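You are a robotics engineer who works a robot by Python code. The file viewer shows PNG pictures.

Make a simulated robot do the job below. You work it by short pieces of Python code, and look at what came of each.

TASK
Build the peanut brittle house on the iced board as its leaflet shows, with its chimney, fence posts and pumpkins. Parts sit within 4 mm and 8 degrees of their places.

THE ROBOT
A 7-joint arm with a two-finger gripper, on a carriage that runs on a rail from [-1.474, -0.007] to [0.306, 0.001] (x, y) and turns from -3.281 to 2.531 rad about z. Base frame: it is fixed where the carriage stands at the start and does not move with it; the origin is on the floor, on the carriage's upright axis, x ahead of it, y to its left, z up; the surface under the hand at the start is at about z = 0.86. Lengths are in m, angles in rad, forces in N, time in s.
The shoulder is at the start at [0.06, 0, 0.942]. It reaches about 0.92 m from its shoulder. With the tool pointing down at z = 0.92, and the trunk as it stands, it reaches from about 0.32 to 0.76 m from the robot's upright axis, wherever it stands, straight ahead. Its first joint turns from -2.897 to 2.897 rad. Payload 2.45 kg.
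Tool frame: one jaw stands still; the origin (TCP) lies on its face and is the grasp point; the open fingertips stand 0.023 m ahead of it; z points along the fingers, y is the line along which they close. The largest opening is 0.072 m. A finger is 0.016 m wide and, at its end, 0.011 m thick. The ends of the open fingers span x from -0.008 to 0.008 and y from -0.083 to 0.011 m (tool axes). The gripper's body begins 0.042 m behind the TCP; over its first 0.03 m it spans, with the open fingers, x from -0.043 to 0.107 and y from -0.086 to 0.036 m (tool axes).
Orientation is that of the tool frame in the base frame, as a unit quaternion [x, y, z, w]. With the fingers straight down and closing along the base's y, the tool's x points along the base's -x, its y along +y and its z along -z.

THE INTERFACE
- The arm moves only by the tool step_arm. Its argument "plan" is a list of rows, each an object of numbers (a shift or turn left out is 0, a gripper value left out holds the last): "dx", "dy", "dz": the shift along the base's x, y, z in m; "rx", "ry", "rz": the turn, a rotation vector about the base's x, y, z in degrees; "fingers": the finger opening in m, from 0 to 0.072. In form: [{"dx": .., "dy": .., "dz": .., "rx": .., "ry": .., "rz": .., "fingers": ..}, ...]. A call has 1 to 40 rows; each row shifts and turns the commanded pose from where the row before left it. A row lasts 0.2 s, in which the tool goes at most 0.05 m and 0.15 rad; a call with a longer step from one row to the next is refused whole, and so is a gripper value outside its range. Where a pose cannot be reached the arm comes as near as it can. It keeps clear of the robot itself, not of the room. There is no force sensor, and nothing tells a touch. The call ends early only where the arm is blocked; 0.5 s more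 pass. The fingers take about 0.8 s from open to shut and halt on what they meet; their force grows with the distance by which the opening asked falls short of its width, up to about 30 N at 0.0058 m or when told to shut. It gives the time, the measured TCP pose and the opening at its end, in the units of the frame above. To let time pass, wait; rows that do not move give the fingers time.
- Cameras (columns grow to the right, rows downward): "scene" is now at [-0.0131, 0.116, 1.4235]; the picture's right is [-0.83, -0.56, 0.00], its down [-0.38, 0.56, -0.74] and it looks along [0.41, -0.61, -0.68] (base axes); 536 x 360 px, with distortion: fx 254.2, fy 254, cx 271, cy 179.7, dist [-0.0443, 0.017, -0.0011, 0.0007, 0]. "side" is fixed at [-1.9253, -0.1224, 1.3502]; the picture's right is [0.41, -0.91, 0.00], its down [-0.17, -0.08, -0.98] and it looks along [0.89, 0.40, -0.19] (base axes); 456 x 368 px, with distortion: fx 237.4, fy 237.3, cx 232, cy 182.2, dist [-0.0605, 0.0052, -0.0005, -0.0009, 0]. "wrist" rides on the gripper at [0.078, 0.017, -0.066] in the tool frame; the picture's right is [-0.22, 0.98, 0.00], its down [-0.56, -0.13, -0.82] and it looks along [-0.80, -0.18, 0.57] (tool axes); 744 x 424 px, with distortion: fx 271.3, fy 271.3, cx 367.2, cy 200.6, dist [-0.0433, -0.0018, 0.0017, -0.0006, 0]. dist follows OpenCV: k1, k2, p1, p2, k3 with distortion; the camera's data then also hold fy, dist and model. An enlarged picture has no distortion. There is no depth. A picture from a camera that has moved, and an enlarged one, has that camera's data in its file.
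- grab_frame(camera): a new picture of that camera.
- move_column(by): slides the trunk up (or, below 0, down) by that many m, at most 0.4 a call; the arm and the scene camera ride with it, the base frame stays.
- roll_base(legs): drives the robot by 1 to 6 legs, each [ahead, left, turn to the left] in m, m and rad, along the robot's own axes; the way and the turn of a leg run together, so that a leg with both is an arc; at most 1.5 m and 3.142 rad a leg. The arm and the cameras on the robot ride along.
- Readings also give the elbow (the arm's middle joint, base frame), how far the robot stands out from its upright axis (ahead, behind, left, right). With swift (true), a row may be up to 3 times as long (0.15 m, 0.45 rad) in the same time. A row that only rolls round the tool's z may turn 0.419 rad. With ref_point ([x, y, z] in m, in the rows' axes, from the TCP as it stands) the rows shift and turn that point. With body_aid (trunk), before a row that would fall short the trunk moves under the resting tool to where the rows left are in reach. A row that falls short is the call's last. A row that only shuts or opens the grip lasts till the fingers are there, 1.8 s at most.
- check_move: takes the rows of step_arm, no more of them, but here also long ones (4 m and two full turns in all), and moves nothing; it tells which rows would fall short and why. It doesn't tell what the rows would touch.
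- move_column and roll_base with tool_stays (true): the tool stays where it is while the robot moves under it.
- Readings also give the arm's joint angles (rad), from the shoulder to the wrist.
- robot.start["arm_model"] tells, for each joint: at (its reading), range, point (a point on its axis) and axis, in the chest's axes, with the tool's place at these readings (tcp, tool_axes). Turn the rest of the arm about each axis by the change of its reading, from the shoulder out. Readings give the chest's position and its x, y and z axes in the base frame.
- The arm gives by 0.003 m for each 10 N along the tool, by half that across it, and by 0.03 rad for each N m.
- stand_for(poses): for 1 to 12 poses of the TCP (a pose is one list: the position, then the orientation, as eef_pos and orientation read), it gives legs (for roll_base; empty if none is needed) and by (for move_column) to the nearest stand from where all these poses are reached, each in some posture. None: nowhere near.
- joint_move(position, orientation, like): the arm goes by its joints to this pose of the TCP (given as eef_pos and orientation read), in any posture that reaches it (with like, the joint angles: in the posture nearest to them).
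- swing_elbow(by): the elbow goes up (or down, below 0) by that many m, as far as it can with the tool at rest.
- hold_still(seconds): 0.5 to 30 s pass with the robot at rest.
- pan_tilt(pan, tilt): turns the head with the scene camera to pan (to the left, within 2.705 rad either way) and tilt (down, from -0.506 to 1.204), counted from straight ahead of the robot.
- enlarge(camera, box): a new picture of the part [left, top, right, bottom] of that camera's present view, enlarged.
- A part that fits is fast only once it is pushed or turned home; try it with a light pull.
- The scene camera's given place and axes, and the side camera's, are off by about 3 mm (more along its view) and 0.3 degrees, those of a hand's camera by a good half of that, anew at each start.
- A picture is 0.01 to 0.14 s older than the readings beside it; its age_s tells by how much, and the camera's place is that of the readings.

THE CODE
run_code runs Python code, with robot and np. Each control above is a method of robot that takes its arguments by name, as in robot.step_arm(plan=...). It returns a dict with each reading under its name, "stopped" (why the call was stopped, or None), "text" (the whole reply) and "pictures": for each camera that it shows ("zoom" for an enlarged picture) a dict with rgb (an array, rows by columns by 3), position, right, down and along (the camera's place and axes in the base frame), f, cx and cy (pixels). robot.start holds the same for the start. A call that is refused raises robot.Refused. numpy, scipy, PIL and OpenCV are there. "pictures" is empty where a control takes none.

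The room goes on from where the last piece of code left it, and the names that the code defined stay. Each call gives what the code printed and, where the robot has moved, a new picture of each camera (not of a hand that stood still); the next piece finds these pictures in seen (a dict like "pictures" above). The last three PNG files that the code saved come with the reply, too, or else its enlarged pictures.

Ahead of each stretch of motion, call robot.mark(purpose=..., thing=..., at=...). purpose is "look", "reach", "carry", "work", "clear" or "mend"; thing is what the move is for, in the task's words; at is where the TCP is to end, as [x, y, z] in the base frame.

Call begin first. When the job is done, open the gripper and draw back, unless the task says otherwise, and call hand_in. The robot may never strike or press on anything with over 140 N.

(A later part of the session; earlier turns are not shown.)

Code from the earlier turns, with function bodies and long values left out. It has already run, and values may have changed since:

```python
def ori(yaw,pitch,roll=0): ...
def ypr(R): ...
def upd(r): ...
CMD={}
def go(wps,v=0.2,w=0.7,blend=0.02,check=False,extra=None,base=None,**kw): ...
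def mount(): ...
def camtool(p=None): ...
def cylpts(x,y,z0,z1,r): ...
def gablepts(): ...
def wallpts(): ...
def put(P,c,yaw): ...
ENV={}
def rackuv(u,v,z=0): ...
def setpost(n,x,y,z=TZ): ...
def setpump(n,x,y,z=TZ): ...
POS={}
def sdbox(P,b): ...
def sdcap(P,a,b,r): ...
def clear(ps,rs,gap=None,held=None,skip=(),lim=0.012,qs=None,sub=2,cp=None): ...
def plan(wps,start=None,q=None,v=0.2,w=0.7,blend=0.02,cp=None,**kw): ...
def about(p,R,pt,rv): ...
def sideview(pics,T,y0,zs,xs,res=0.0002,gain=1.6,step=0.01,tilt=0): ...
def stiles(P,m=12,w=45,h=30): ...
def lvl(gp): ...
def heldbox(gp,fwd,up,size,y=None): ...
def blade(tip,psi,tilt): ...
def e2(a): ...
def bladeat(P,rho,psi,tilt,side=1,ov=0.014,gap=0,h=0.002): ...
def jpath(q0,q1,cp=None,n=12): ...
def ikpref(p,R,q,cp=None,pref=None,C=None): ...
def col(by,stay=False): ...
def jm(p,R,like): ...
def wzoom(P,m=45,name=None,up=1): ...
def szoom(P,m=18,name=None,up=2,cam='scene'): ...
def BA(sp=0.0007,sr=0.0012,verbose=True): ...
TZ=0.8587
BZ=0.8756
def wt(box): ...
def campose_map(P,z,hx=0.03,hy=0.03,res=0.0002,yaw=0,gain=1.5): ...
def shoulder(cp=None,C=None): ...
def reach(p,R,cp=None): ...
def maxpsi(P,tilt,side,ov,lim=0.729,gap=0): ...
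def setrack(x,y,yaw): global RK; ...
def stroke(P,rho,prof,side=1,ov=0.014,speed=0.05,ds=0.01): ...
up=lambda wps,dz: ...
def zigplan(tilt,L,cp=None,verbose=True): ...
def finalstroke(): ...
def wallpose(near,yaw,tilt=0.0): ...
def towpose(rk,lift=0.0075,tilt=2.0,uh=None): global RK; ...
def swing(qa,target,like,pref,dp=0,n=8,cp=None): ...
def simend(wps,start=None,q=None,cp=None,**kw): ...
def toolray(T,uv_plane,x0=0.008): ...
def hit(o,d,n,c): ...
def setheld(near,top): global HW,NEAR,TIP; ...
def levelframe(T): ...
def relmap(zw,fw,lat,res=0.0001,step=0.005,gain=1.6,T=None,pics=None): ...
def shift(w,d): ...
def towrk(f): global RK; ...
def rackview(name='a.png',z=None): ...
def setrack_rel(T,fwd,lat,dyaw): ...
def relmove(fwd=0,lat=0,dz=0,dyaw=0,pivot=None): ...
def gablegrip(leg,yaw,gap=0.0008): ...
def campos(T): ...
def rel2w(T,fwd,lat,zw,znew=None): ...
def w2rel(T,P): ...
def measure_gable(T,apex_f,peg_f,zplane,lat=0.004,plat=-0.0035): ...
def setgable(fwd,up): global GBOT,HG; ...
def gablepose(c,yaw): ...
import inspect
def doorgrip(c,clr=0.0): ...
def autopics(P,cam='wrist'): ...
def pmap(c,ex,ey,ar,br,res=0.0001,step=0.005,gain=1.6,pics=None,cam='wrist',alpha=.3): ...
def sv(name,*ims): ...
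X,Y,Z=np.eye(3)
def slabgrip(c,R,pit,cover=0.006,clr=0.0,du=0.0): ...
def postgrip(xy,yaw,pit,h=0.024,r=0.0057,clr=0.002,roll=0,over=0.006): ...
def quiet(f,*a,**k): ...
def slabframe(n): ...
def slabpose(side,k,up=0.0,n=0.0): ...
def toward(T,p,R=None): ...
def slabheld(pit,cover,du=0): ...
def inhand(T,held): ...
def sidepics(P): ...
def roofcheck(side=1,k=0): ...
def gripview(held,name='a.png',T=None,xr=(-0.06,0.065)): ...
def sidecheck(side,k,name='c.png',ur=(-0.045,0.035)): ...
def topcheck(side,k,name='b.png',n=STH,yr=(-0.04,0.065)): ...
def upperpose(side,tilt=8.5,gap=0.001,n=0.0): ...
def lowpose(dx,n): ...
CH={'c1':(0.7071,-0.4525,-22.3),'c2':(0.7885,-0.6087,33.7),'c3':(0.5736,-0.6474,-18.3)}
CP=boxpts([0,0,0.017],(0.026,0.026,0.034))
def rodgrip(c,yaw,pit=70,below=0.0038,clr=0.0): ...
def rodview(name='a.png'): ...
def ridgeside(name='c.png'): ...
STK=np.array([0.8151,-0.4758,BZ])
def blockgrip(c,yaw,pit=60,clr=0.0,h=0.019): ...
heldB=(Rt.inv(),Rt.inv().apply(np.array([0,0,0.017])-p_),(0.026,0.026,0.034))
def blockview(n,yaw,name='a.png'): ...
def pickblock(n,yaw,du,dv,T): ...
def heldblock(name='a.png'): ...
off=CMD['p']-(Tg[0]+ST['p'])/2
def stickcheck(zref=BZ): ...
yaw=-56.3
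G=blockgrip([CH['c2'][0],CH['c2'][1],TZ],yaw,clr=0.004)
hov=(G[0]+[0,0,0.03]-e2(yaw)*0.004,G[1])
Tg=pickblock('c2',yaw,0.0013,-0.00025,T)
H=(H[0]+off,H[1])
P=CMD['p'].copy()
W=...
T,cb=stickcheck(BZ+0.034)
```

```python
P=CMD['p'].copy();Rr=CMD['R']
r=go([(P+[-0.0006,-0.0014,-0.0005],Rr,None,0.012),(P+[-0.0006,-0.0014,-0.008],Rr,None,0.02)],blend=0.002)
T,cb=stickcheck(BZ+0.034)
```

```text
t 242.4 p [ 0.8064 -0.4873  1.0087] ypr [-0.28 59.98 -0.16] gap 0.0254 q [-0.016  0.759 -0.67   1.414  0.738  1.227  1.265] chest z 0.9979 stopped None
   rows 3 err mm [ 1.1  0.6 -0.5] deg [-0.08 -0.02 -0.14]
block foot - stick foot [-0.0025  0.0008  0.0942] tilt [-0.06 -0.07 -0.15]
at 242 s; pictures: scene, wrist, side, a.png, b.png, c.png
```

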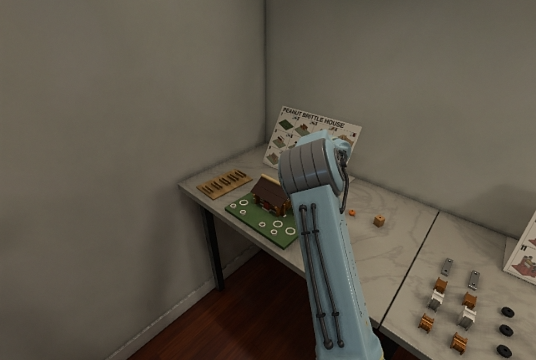

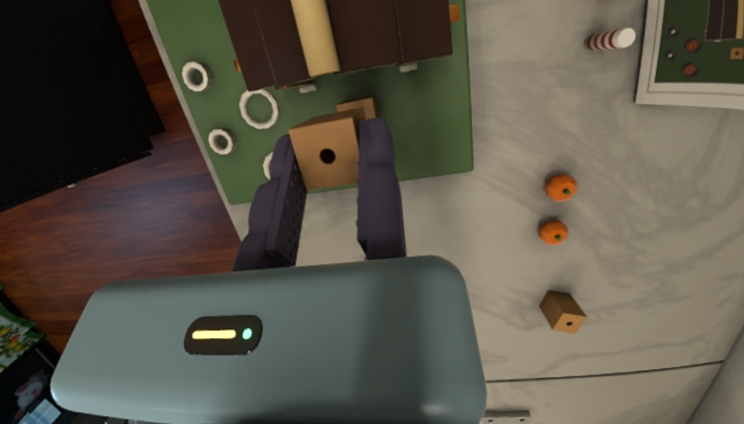

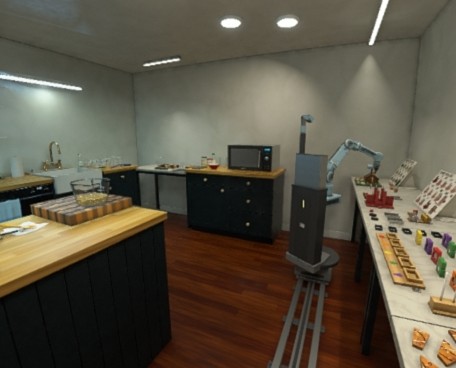

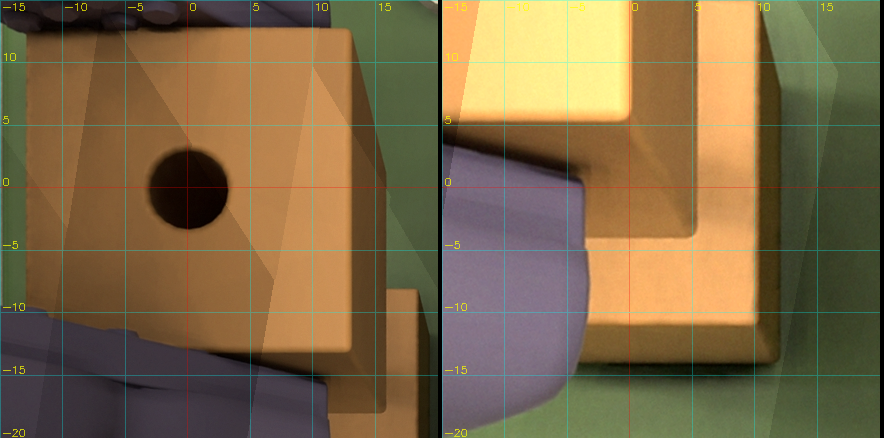

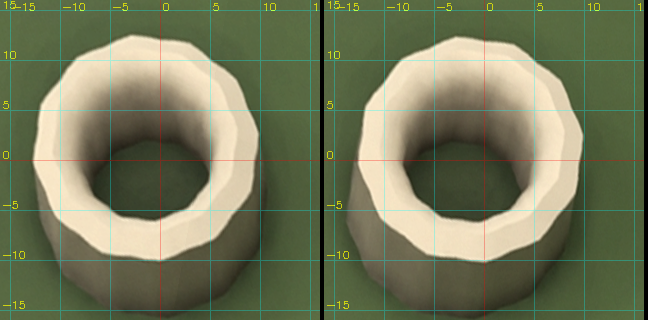

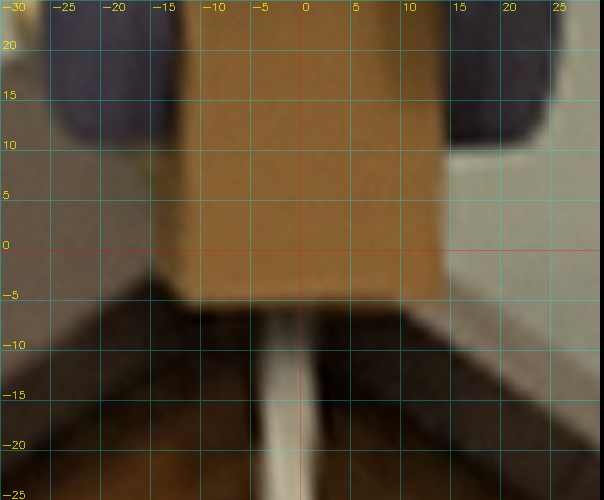

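```python
P=CMD['p'].copy()+[0.0001,0.0006,0]
r=go([(P+[0,0,-0.001],Rr,None,0.012),(P+[0,0,-0.007],Rr,None,0.03),(P+[0,0,-0.052],Rr,None,0.06),(P+[0,0,-0.0603],Rr,None,0.03)],blend=0.004)
T,cb=stickcheck(BZ+0.034)
```

```text
t 244.3 p [ 0.8052 -0.4882  0.9491] ypr [-0.34 59.87 -0.1 ] gap 0.0254 q [-0.012  0.831 -0.649  1.48   0.871  1.138  1.175] chest z 0.9975 stopped None
   rows 8 err mm [-0.2 -0.9  0.2] deg [-0.05 -0.13 -0.25]
block foot - stick foot [-0.0015  0.001   0.0341] tilt [ 0.06 -0.03 -0.09]
at 244 s; pictures: scene, wrist, side, a.png, b.png, c.png
```

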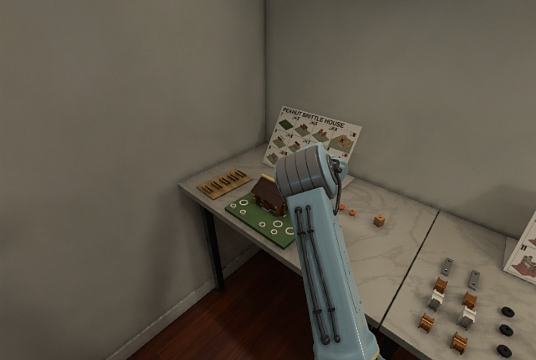

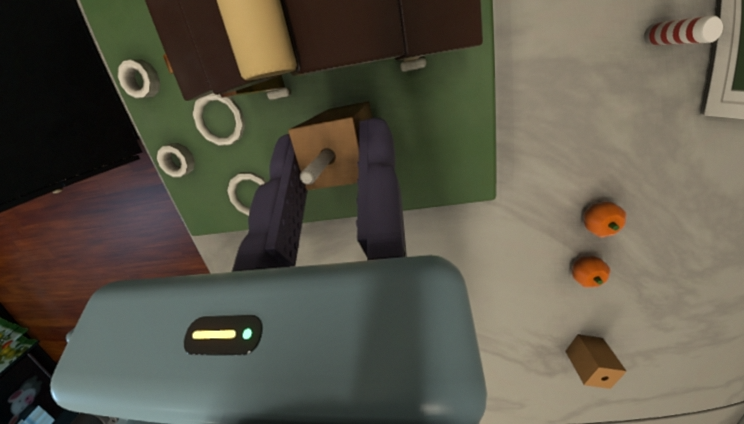

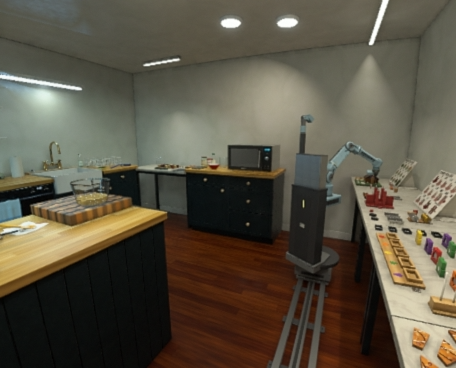

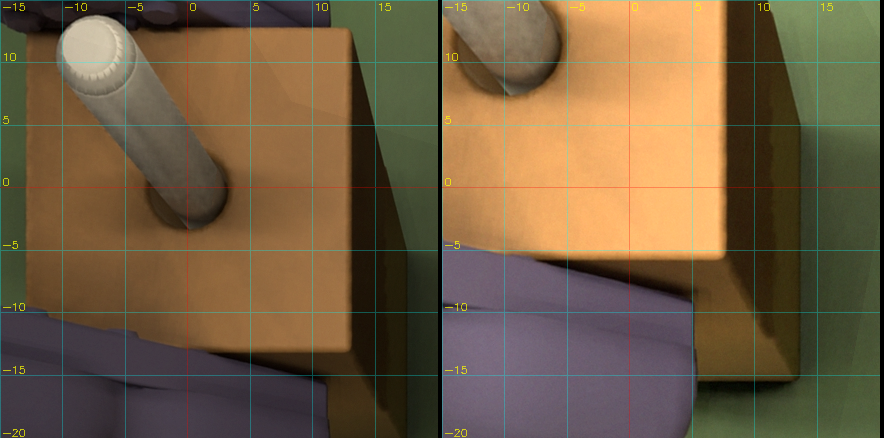

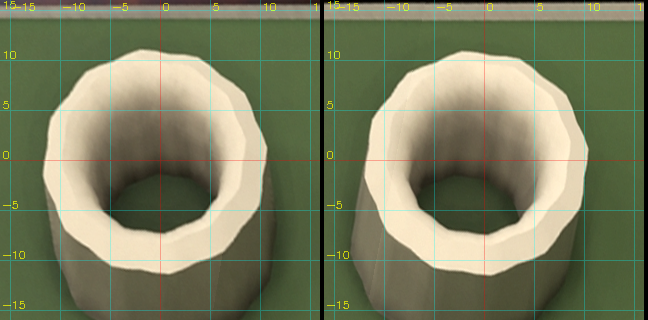

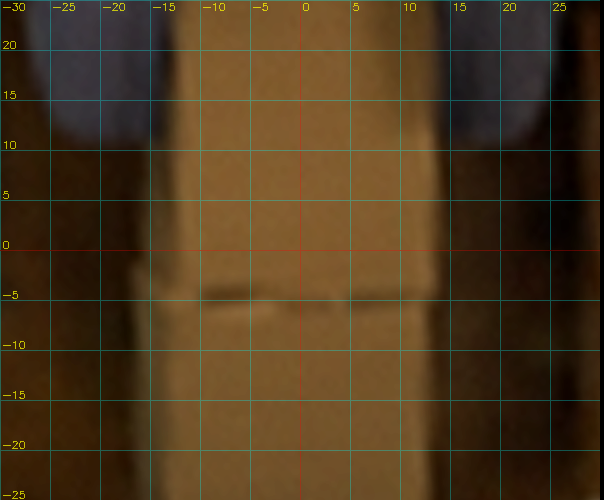

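```python
robot.mark(purpose='clear',thing='chimney block',at=[float(x) for x in CMD['p']+[-0.045,-0.004,0.012]])
upd(robot.step_arm(plan=[{'fingers':0.038}]))
ENV['ch2']=put(CP,STK+[0,0,0.034],0)
off=np.array([-0.0005,0.0005,0.0005])
yaw=-18.3
G=blockgrip([CH['c3'][0],CH['c3'][1],TZ],yaw,clr=0.004);hov=(G[0]+[0,0,0.03],G[1])
P=CMD['p'].copy()
W=[(P+[-0.003,-0.003,0.002],CMD['R'],None,0.03),(P+[-0.045,-0.004,0.012],CMD['R'],None,0.1),(hov[0]+[0.02,0.015,0.025],hov[1],None),hov+(None,0.1)]
e,qe=plan(W,blend=0.008,gap=0.038,lim=0.025,v=0.22)
robot.mark(purpose='reach',thing='chimney block',at=[float(x) for x in G[0]])
r=go(W,blend=0.008,v=0.22)
T=camtool();print(T[0]-hov[0],ypr(T[1]))
blockview('c3',yaw)
szoom(np.array([[0.88,-0.476,0.92]]),32,'b.png')
```

```text
12 rows
   clearances mm: {'ffix/ch2': (np.float64(-1.5), 0), 'ffix/stick': (np.float64(9.0), 0), 'fmov/ch2': (np.float64(10.2), 2), 'ffix/c3': (np.float64(11.7), 12), 'fmov/c3': (np.float64(13.6), 12), 'ffix/ch1': (np.float64(15.4), 0), 'fmov/ch1': (np.float64(20.5), 1), 'fmov/roof10': (np.float64(21.2), 0), 'fmov/wallF': (np.float64(21.3), 0), 'fmov/stick': (np.float64(21.5), 2), 'fmov/roof11': (np.float64(22.7), 0), 'ffix/roof-10': (np.float64(23.7), 0), 'ffix/roof-11': (np.float64(23.7), 0), 'ffix/wallB': (np.float64(24.3), 0)} | ik err 0.0 min q4 1.35 q6 1.14 q end [ 0.47  0.94 -0.69  1.35  0.86  1.29  1.02]
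t 247.7 p [ 0.5613 -0.6605  0.9258] ypr [-18.3   59.83   0.17] gap 0.0379 q [ 0.483  0.939 -0.667  1.344  0.852  1.278  1.033] chest z 0.9975 stopped None
   rows 12 err mm [ 1.1  0.4 -1.8] deg [ 0.03 -0.19 -0.15]
[-0.0011 -0.0008 -0.0031] [-18.4016  59.9788   0.022 ]
at 248 s; pictures: scene, wrist, side, a.png, b.png
```

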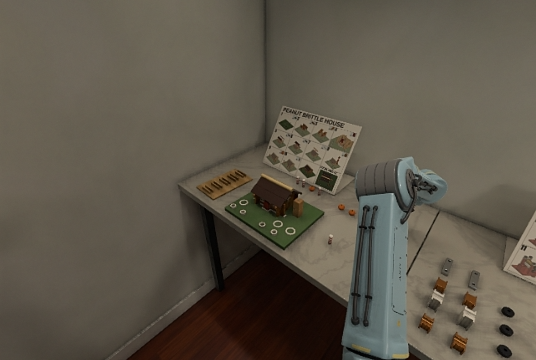

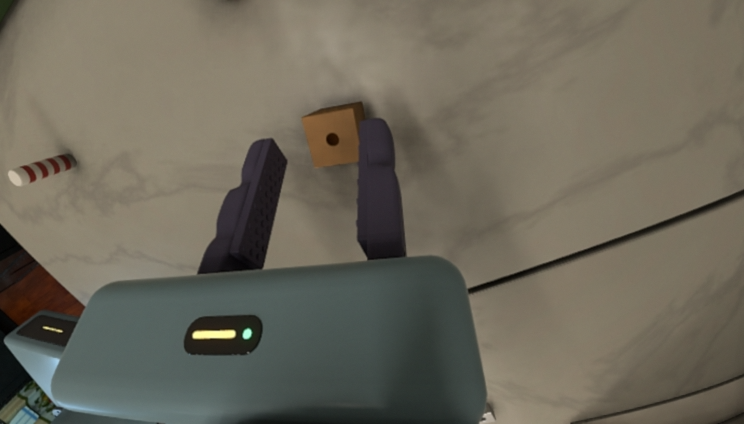

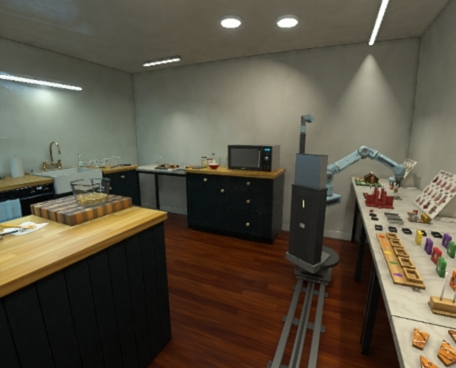

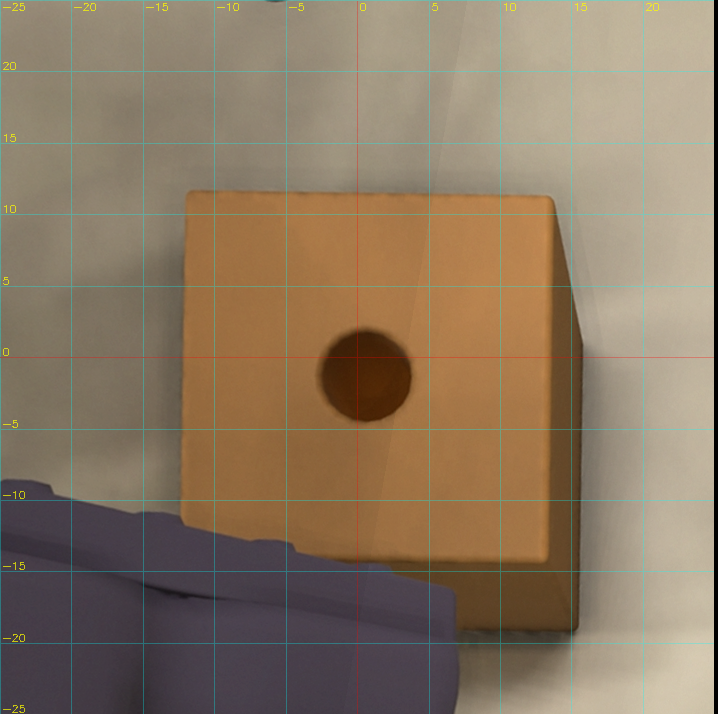

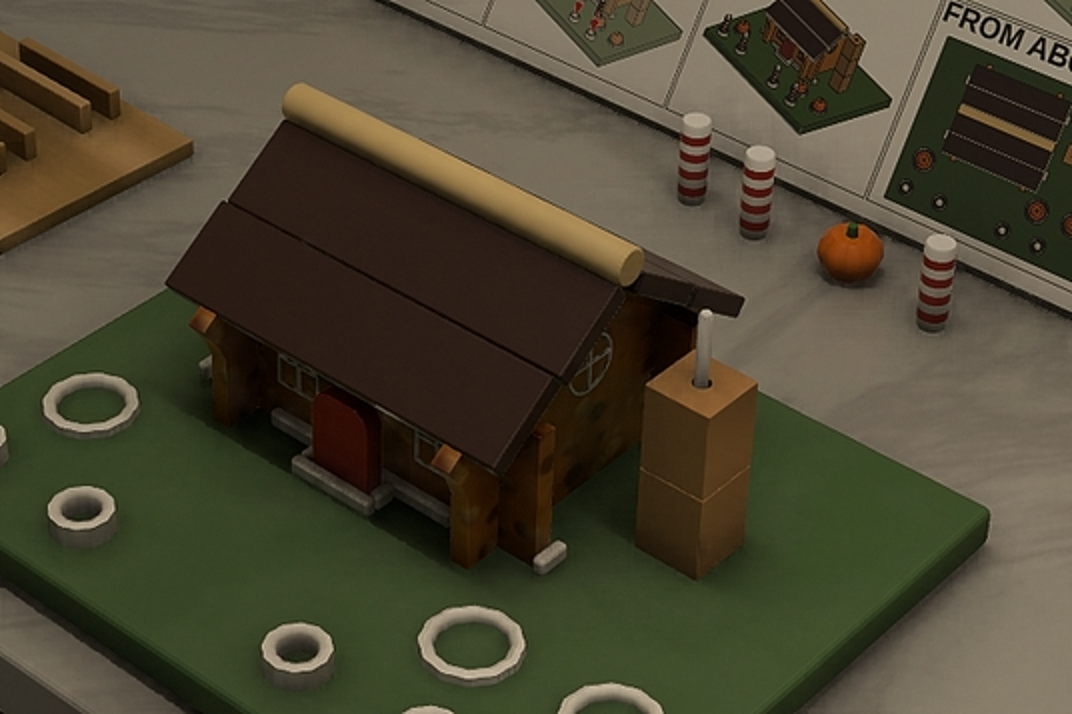

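```python
RINGS={'r1':(0.781,-0.391),'r2':(0.836,-0.389),'r3':(1.0165,-0.391)}
sv('a.png',*[pmap([x,y,0.8795],X,Y,(-0.022,0.022),(-0.022,0.022),res=0.00012,gain=1.5,cam='scene') for x,y in RINGS.values()])
sv('b.png',*[pmap([POS[n][0],POS[n][1],TZ+0.038],X,Y,(-0.015,0.015),(-0.015,0.015),res=0.00012,gain=1.3,cam='scene') for n in ('pA','pB','pC','pD')])
sv('c.png',*[pmap([POS[n][0],POS[n][1],TZ+0.0095],X,Y,(-0.022,0.022),(-0.028,0.022),res=0.00012,gain=1.5,cam='scene') for n in ('kP','k1','k2')])
```

```text
at 248 s; pictures: a.png, b.png, c.png
```

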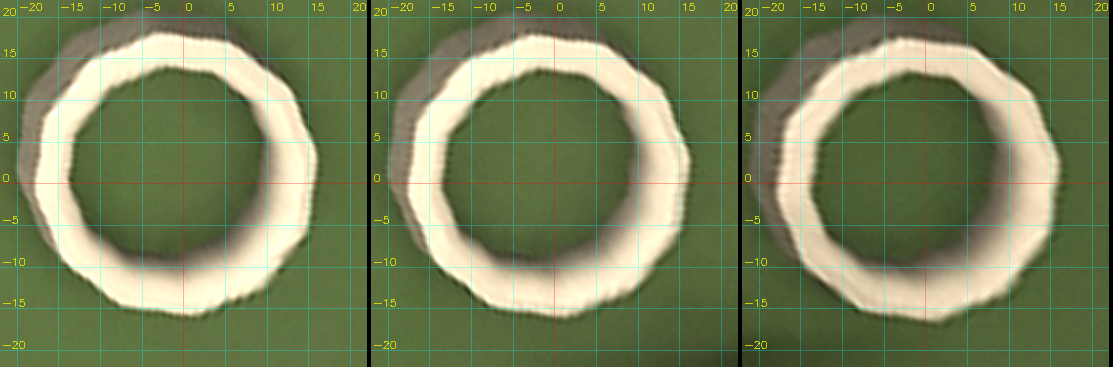

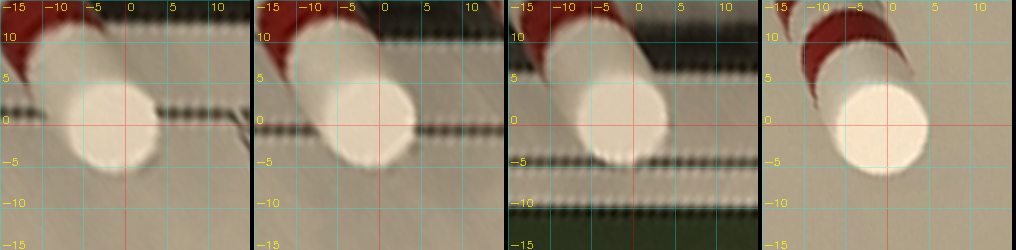

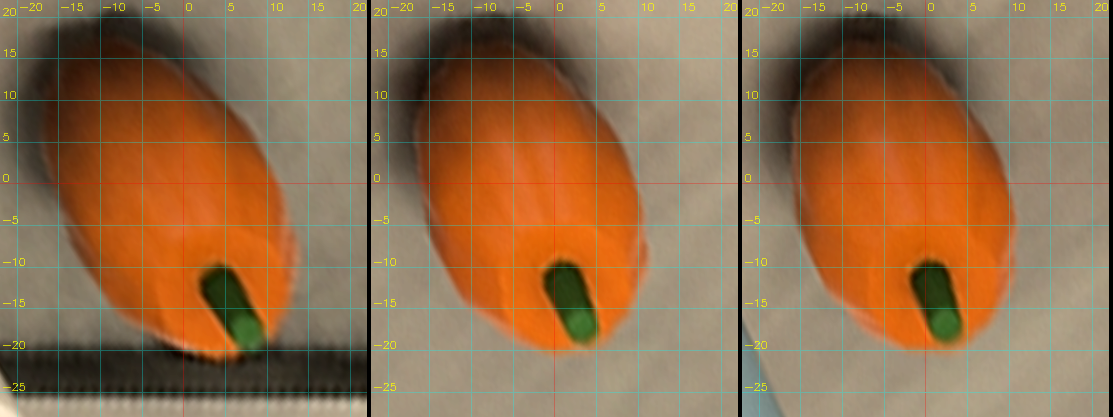

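```python
RINGS={'r1':(0.780,-0.390),'r2':(0.8353,-0.388),'r3':(1.0156,-0.3905)}
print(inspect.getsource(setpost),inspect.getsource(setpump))
Tg=pickblock('c3',yaw,0.0006,-0.0013,T);ENV.pop('c3')
print(ypr(Tg[1]))
H=blockgrip(STK+[-0.0014,0.0002,0.104],0);P=CMD['p'].copy()
W=[(P+[0.004,0.004,0.045],CMD['R'],None,0.12),(np.array([0.70,-0.55,1.015]),ori(-8,60),None),(H[0]+[-0.04,-0.002,0.009],H[1],None),(H[0]+[-0.008,0,0.006],H[1],None,0.1),H+(None,0.05)]
e,qe=plan(W,gap=0.026,held=heldB,lim=0.025,blend=0.01,v=0.2)
```

```text
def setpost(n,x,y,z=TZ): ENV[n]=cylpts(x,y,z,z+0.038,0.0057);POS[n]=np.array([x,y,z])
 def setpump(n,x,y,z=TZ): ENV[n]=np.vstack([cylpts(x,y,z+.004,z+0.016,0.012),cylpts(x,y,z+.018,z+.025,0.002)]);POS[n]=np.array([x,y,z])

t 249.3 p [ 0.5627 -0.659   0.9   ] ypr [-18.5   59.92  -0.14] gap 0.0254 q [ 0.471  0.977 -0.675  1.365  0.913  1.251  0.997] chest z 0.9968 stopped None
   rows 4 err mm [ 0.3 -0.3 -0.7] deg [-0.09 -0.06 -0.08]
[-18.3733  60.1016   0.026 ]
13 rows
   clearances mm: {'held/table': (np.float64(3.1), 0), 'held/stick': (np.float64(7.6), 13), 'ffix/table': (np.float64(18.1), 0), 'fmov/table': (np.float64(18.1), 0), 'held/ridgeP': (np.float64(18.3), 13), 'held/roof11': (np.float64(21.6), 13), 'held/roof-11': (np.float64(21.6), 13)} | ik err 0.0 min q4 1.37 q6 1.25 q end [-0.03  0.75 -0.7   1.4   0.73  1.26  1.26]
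at 249 s; pictures: scene, wrist, side, a.png
```

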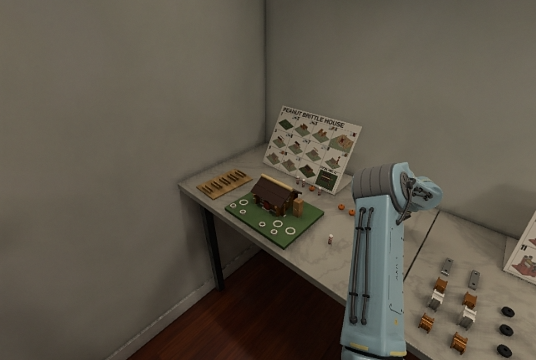

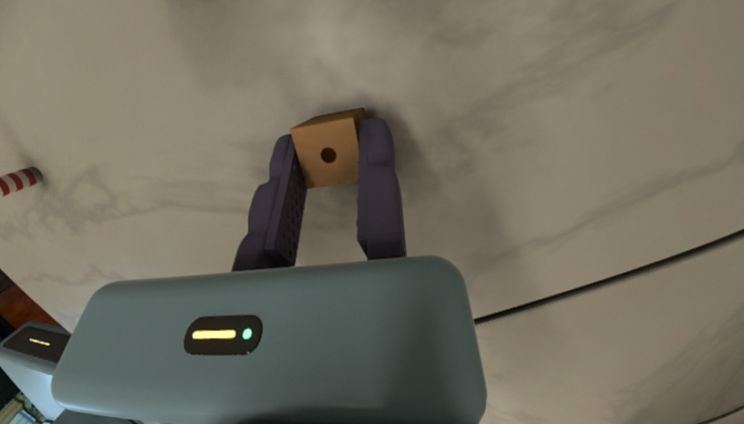

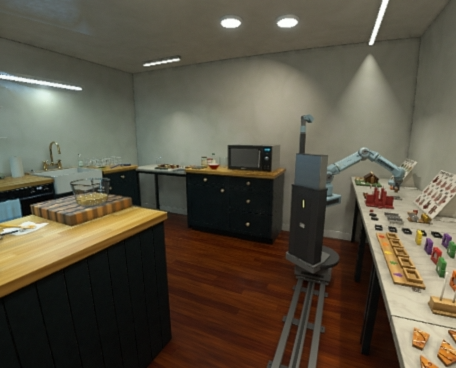

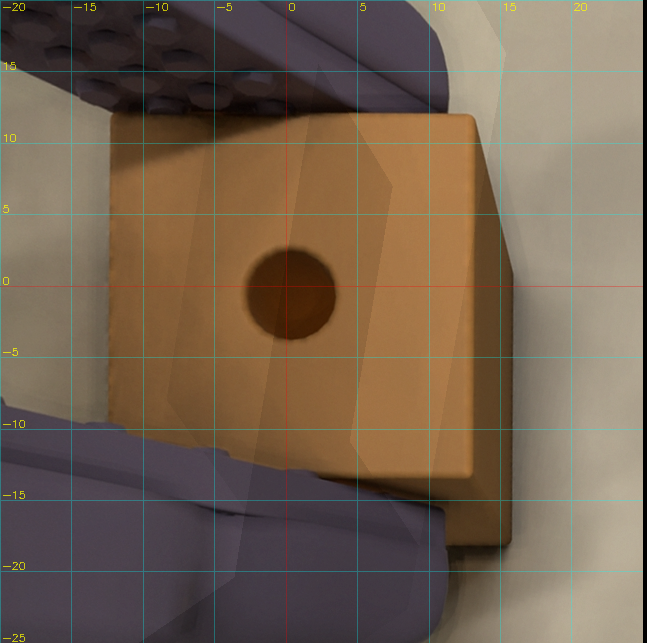

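```python
W=[W[0]]+[(w[0]+[0,0,0.0015],)+w[1:] for w in W[1:]]
robot.mark(purpose='carry',thing='chimney block',at=[float(x) for x in blockgrip(STK+[0,0,0.0697],0)[0]])
r=go(W,blend=0.01,v=0.2)
T,cb=stickcheck(BZ+0.068)
```

```text
t 252.4 p [ 0.8072 -0.4898  1.0199] ypr [-0.28 60.09 -0.16] gap 0.0254 q [-0.016  0.75  -0.675  1.393  0.71   1.251  1.285] chest z 0.9968 stopped None
   rows 13 err mm [ 2.  -1.2 -0.1] deg [-0.08  0.09 -0.14]
block foot - stick foot [-0.0005 -0.0009  0.1052] tilt [ 0.02 -0.   -0.12]
at 252 s; pictures: scene, wrist, side, a.png, b.png, c.png
```

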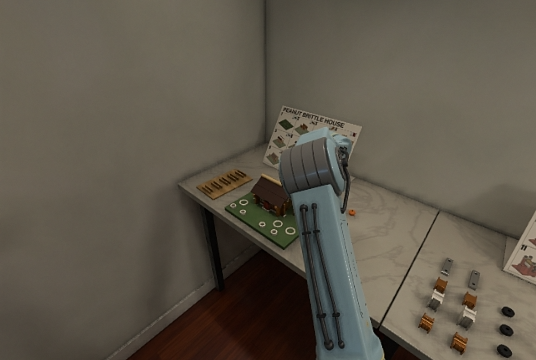

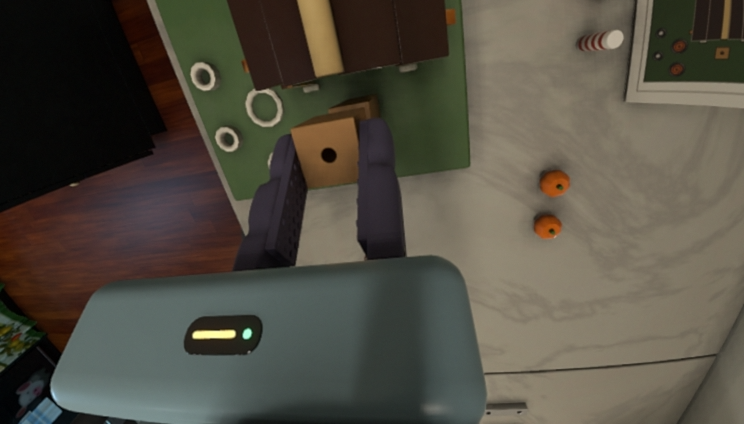

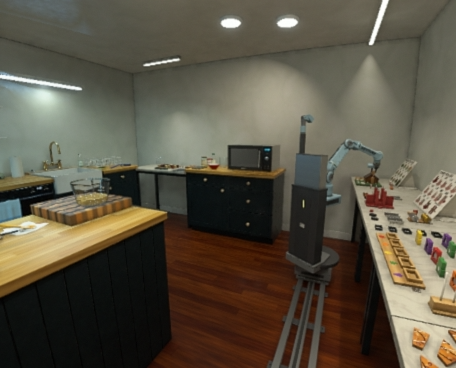

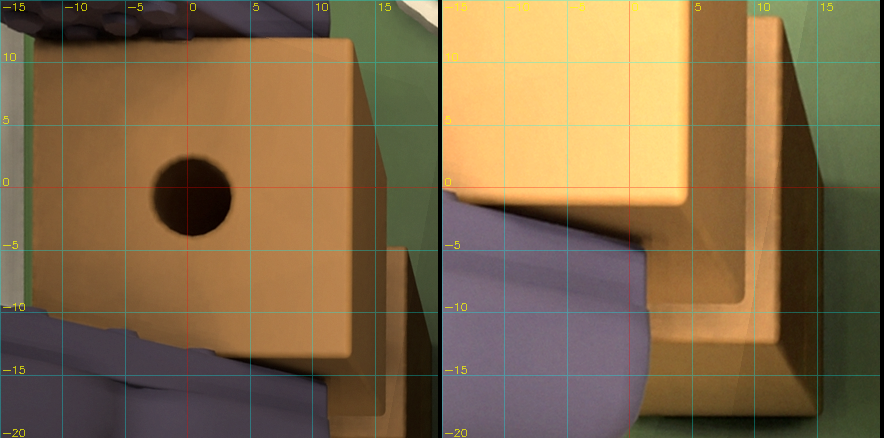

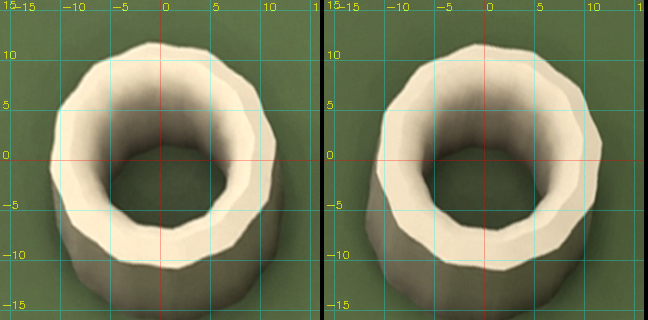

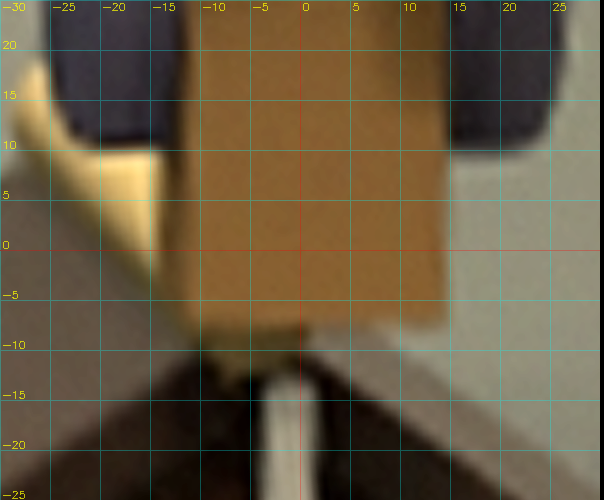

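```python
P=CMD['p'].copy();Rr=CMD['R']
r=go([(P+[0.0003,0.0007,-0.003],Rr,None,0.02),(P+[0.0003,0.0007,-0.0115],Rr,None,0.02)],blend=0.002)
T,cb=stickcheck(BZ+0.068)
```

```text
t 253.4 p [ 0.8061 -0.4887  1.0069] ypr [ 0.16 59.98  0.28] gap 0.0254 q [-0.014  0.761 -0.667  1.41   0.733  1.229  1.271] chest z 0.9968 stopped None
   rows 4 err mm [ 0.6 -0.8 -1.6] deg [ 0.14 -0.02 -0.08]
block foot - stick foot [-0.0013 -0.0002  0.0922] tilt [ 0.11  0.09 -0.13]
at 253 s; pictures: scene, wrist, side, a.png, b.png, c.png
```

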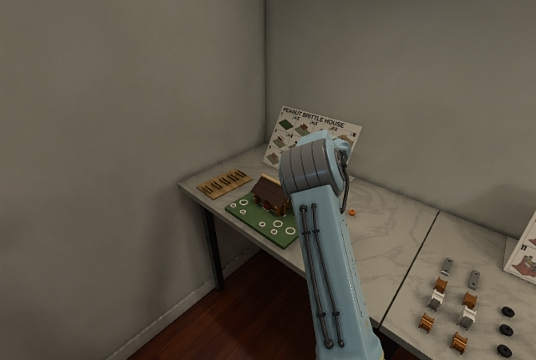

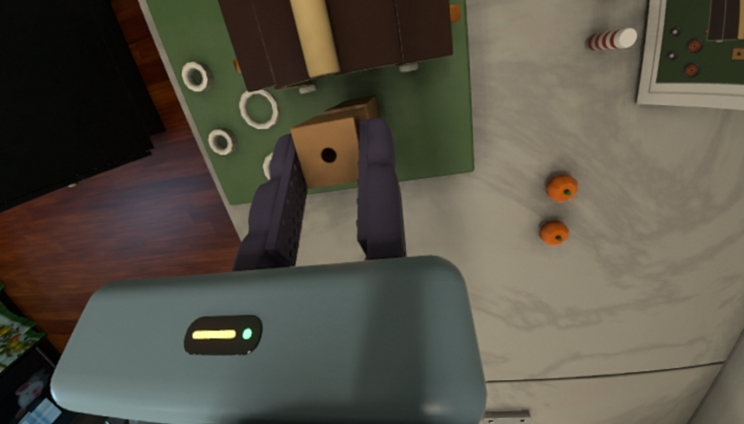

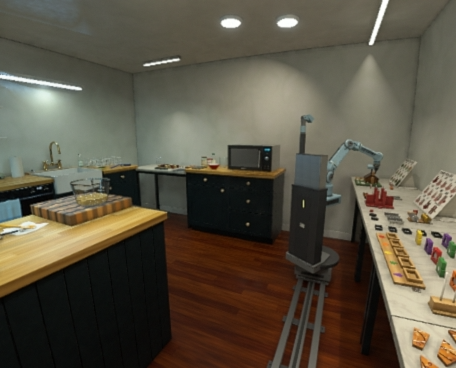

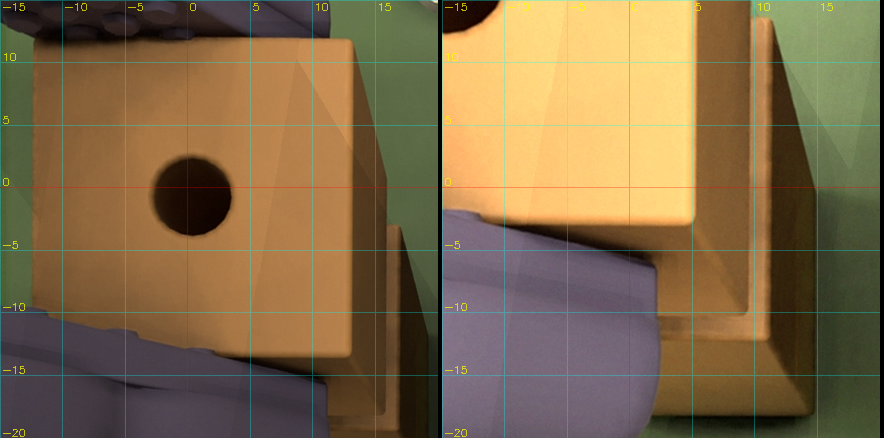

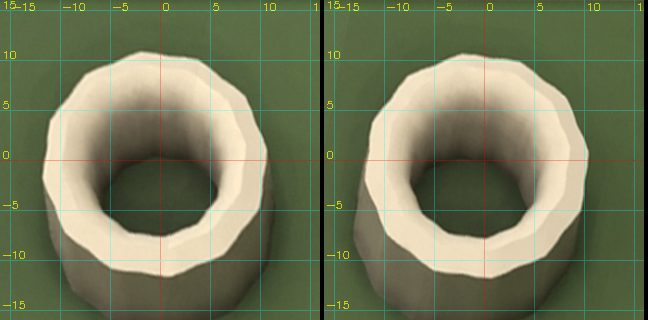

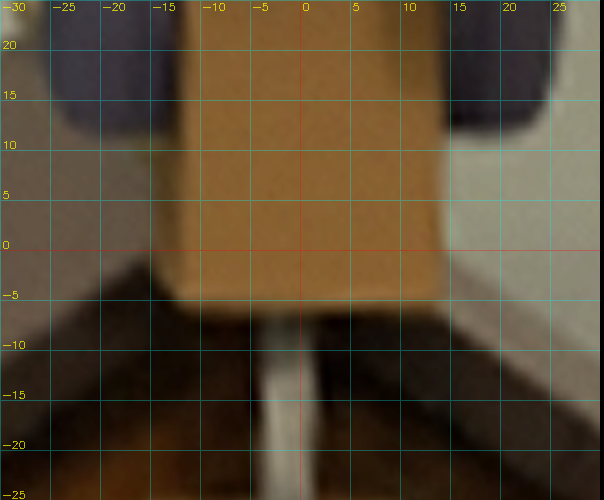

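```python
P=CMD['p'].copy()+[0.0001,0.0002,0]
r=go([(P+[0,0,-0.017],Rr,None,0.05),(P+[0,0,-0.0232],Rr,None,0.025)],blend=0.004)
T,cb=stickcheck(BZ+0.068)
ENV['ch3']=put(CP,STK+[0,0,0.068],0)
for n,xy in dict(pA=(0.9545,-0.6627),pB=(0.9214,-0.660),pC=(0.835,-0.6553),pD=(0.6573,-0.4475)).items(): setpost(n,*xy)
for n,xy in dict(kP=(0.878,-0.663),k1=(0.720,-0.636),k2=(0.6735,-0.633)).items(): setpump(n,*xy)
def roundgrip(c,yaw,pit,r,low,clr=0.0,ahead=None):
    """c: foot of the thing; the fingers' lowest corner is `low` above it"""
    R=ori(yaw,pit);ahead=-0.001 if ahead is None else ahead
    corner=np.array(c)+e2(yaw)*ahead+e2(yaw+90)*(-r-clr)+[0,0,low];return corner-R.apply([-0.008,0,0.023]),R
def search(c,r,low,gap,skip=(),yaws=range(-75,16,5),pits=(45,50,55,60,65),clr=0.002,top=4,ahead=None):
    res=[]
    for yaw in yaws:
        for pit in pits:
            g=roundgrip(c,yaw,pit,r,low,clr,ahead)
            if reach(*g)>0.727: continue
            q,e=ikpref(*g,[0.1,1.1,-0.6,1,0.7,0.9,1.8],None,-0.6)
            o=quiet(clear,[g[0]],[g[1]],gap=gap,skip=tuple(skip)+('rings',),qs=[q],lim=0.03)
            o={k:v for k,v in o.items() if not(k[1] in('table','board') and k[0] in('ffix','fmov'))}
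            ks=sorted(o,key=lambda k:o[k][0])[:2];res.append((float(round(o[ks[0]][0]*1000,1)) if ks else 30,yaw,pit,[(k,float(round(o[k][0]*1000,1))) for k in ks],float(round(reach(*g),3)),q.round(1).tolist()))
    res.sort(key=lambda t:-t[0])
    for r_ in res[:top]: print('  ',r_)
    return res
for n,(x,y) in RINGS.items():
    print(n);search([x,y,BZ],0.0123,0.006,0.033,pits=(55,60))
for n in ('kP','k1','k2'):
    print(n);search(POS[n],0.0123,0.006,0.031,skip=(n,),pits=(55,60),top=6)
```

```text
t 254.4 p [ 0.8075 -0.4891  0.985 ] ypr [-0.06 59.98  0.06] gap 0.0254 q [-0.021  0.789 -0.674  1.442  0.794  1.197  1.227] chest z 0.9972 stopped None
   rows 4 err mm [ 1.9 -1.4 -0.3] deg [ 0.03 -0.02 -0.11]
block foot - stick foot [-0.0021 -0.0003  0.0702] tilt [-0.03 -0.16 -0.19]
r1
   (30, -75, 55, [], 0.463, [-0.5, 0.8, -0.8, 2.0, 0.9, 0.2, 3.0])
   (30, -75, 60, [], 0.476, [-0.5, 0.8, -0.8, 2.0, 0.8, 0.3, 3.0])
   (30, -70, 55, [], 0.458, [-0.4, 0.7, -0.7, 2.0, 0.8, 0.1, 3.0])
   (30, -65, 55, [], 0.454, [-0.3, 0.6, -0.5, 2.0, 0.2, -0.0, 3.5])
r2
   (26.4, -60, 55, [(('cam', 'ch3'), 26.4), (('ffix', 'icing'), 26.6)], 0.495, [-0.4, 0.7, -0.6, 1.9, 0.9, 0.1, 2.7])
   (25.1, -65, 55, [(('fmov', 'gableN'), 25.1), (('cam', 'ch3'), 27.8)], 0.498, [-0.5, 0.8, -0.7, 1.9, 0.7, 0.2, 3.0])
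   (25.1, -55, 55, [(('ffix', 'icing'), 25.1), (('cam', 'ch3'), 25.2)], 0.492, [-0.4, 0.7, -0.6, 1.9, 1.3, 0.2, 2.2])
   (23.3, -70, 55, [(('fmov', 'gableN'), 23.3), (('ffix', 'icing'), 29.2)], 0.503, [-0.6, 0.8, -0.8, 1.9, 0.8, 0.3, 3.0])
r3
   (15.6, -70, 55, [(('ffix', 'gableF'), 15.6), (('ffix', 'icing'), 19.7)], 0.664, [-0.6, 1.5, -1.7, 1.1, 1.1, 1.3, 3.0])
   (14.9, -65, 55, [(('ffix', 'gableF'), 14.9), (('ffix', 'roof10'), 17.9)], 0.659, [-0.6, 1.4, -1.4, 1.1, 1.0, 1.0, 3.0])
   (14.8, -70, 60, [(('ffix', 'gableF'), 14.8), (('ffix', 'roof10'), 17.1)], 0.676, [-0.6, 1.5, -1.6, 1.0, 1.0, 1.4, 3.0])
   (14.7, -75, 55, [(('ffix', 'gableF'), 14.7), (('ffix', 'icing'), 21.7)], 0.671, [-0.5, 1.7, -2.1, 1.1, 1.3, 1.6, 3.0])
kP
   (6.5, -75, 55, [(('fmov', 'pB'), 6.5), (('ffix', 'pC'), 6.7)], 0.715, [0.0, 1.4, -1.3, 0.7, 0.9, 1.1, 3.0])
   (5.5, -55, 60, [(('ffix', 'leaflet'), 5.5), (('ffix', 'pC'), 5.6)], 0.725, [0.2, 1.3, -0.6, 0.5, 0.4, 1.0, 2.8])
   (4.9, -70, 55, [(('ffix', 'pC'), 4.9), (('fmov', 'pB'), 5.7)], 0.712, [0.1, 1.3, -0.9, 0.7, 0.6, 0.9, 3.0])
   (4.8, -45, 55, [(('ffix', 'leaflet'), 4.8), (('ffix', 'pC'), 5.7)], 0.712, [0.2, 1.3, -0.6, 0.7, 0.7, 0.9, 2.4])
   (4.6, -60, 60, [(('ffix', 'pC'), 4.6), (('fmov', 'pB'), 5.3)], 0.725, [0.2, 1.3, -0.6, 0.5, 0.3, 1.0, 2.9])
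   (4.6, -40, 55, [(('ffix', 'leaflet'), 4.6), (('ffix', 'pC'), 7.3)], 0.715, [0.2, 1.3, -0.6, 0.7, 0.7, 0.9, 2.3])
k1
   (25.0, 5, 60, [(('motor', 'k2'), 25.0), (('fmov', 'k2'), 25.0)], 0.686, [0.4, 1.1, -0.6, 0.9, 0.7, 1.5, 1.0])
   (24.9, -10, 60, [(('motor', 'k2'), 24.9), (('ffix', 'k2'), 25.0)], 0.662, [0.3, 1.1, -0.6, 1.1, 0.8, 1.2, 1.2])
   (24.8, -5, 60, [(('motor', 'k2'), 24.8), (('ffix', 'k2'), 26.4)], 0.669, [0.4, 1.1, -0.6, 1.1, 0.8, 1.3, 1.1])
   (24.8, 0, 60, [(('motor', 'k2'), 24.8), (('fmov', 'k2'), 26.5)], 0.677, [0.4, 1.1, -0.6, 1.0, 0.8, 1.4, 1.1])
   (23.8, -15, 60, [(('ffix', 'k2'), 23.8), (('motor', 'k2'), 25.2)], 0.654, [0.3, 1.1, -0.6, 1.2, 0.9, 1.2, 1.3])
   (23.6, 10, 60, [(('fmov', 'k2'), 23.6), (('motor', 'k2'), 25.4)], 0.694, [0.4, 1.2, -0.6, 0.9, 0.7, 1.5, 0.9])
k2
   (25.9, -5, 55, [(('fmov', 'k1'), 25.9), (('ffix', 'k1'), 26.1)], 0.642, [0.4, 1.0, -0.6, 1.2, 0.9, 1.3, 0.9])
   (25.3, -5, 60, [(('fmov', 'k1'), 25.3), (('ffix', 'k1'), 25.4)], 0.649, [0.4, 1.1, -0.6, 1.2, 0.8, 1.3, 1.0])
   (24.6, 0, 55, [(('ffix', 'k1'), 24.6), (('fmov', 'k1'), 27.6)], 0.652, [0.4, 1.1, -0.6, 1.2, 0.9, 1.4, 0.8])
   (24.1, -10, 55, [(('fmov', 'k1'), 24.1), (('ffix', 'k1'), 27.6)], 0.633, [0.4, 1.0, -0.6, 1.3, 1.0, 1.2, 1.0])
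   (23.9, 0, 60, [(('ffix', 'k1'), 23.9), (('fmov', 'k1'), 27.1)], 0.658, [0.4, 1.1, -0.6, 1.1, 0.8, 1.4, 0.9])
   (23.5, -10, 60, [(('fmov', 'k1'), 23.5), (('ffix', 'k1'), 27.0)], 0.641, [0.4, 1.0, -0.6, 1.2, 0.9, 1.2, 1.1])
at 254 s; pictures: scene, wrist, side, a.png, b.png, c.png
```

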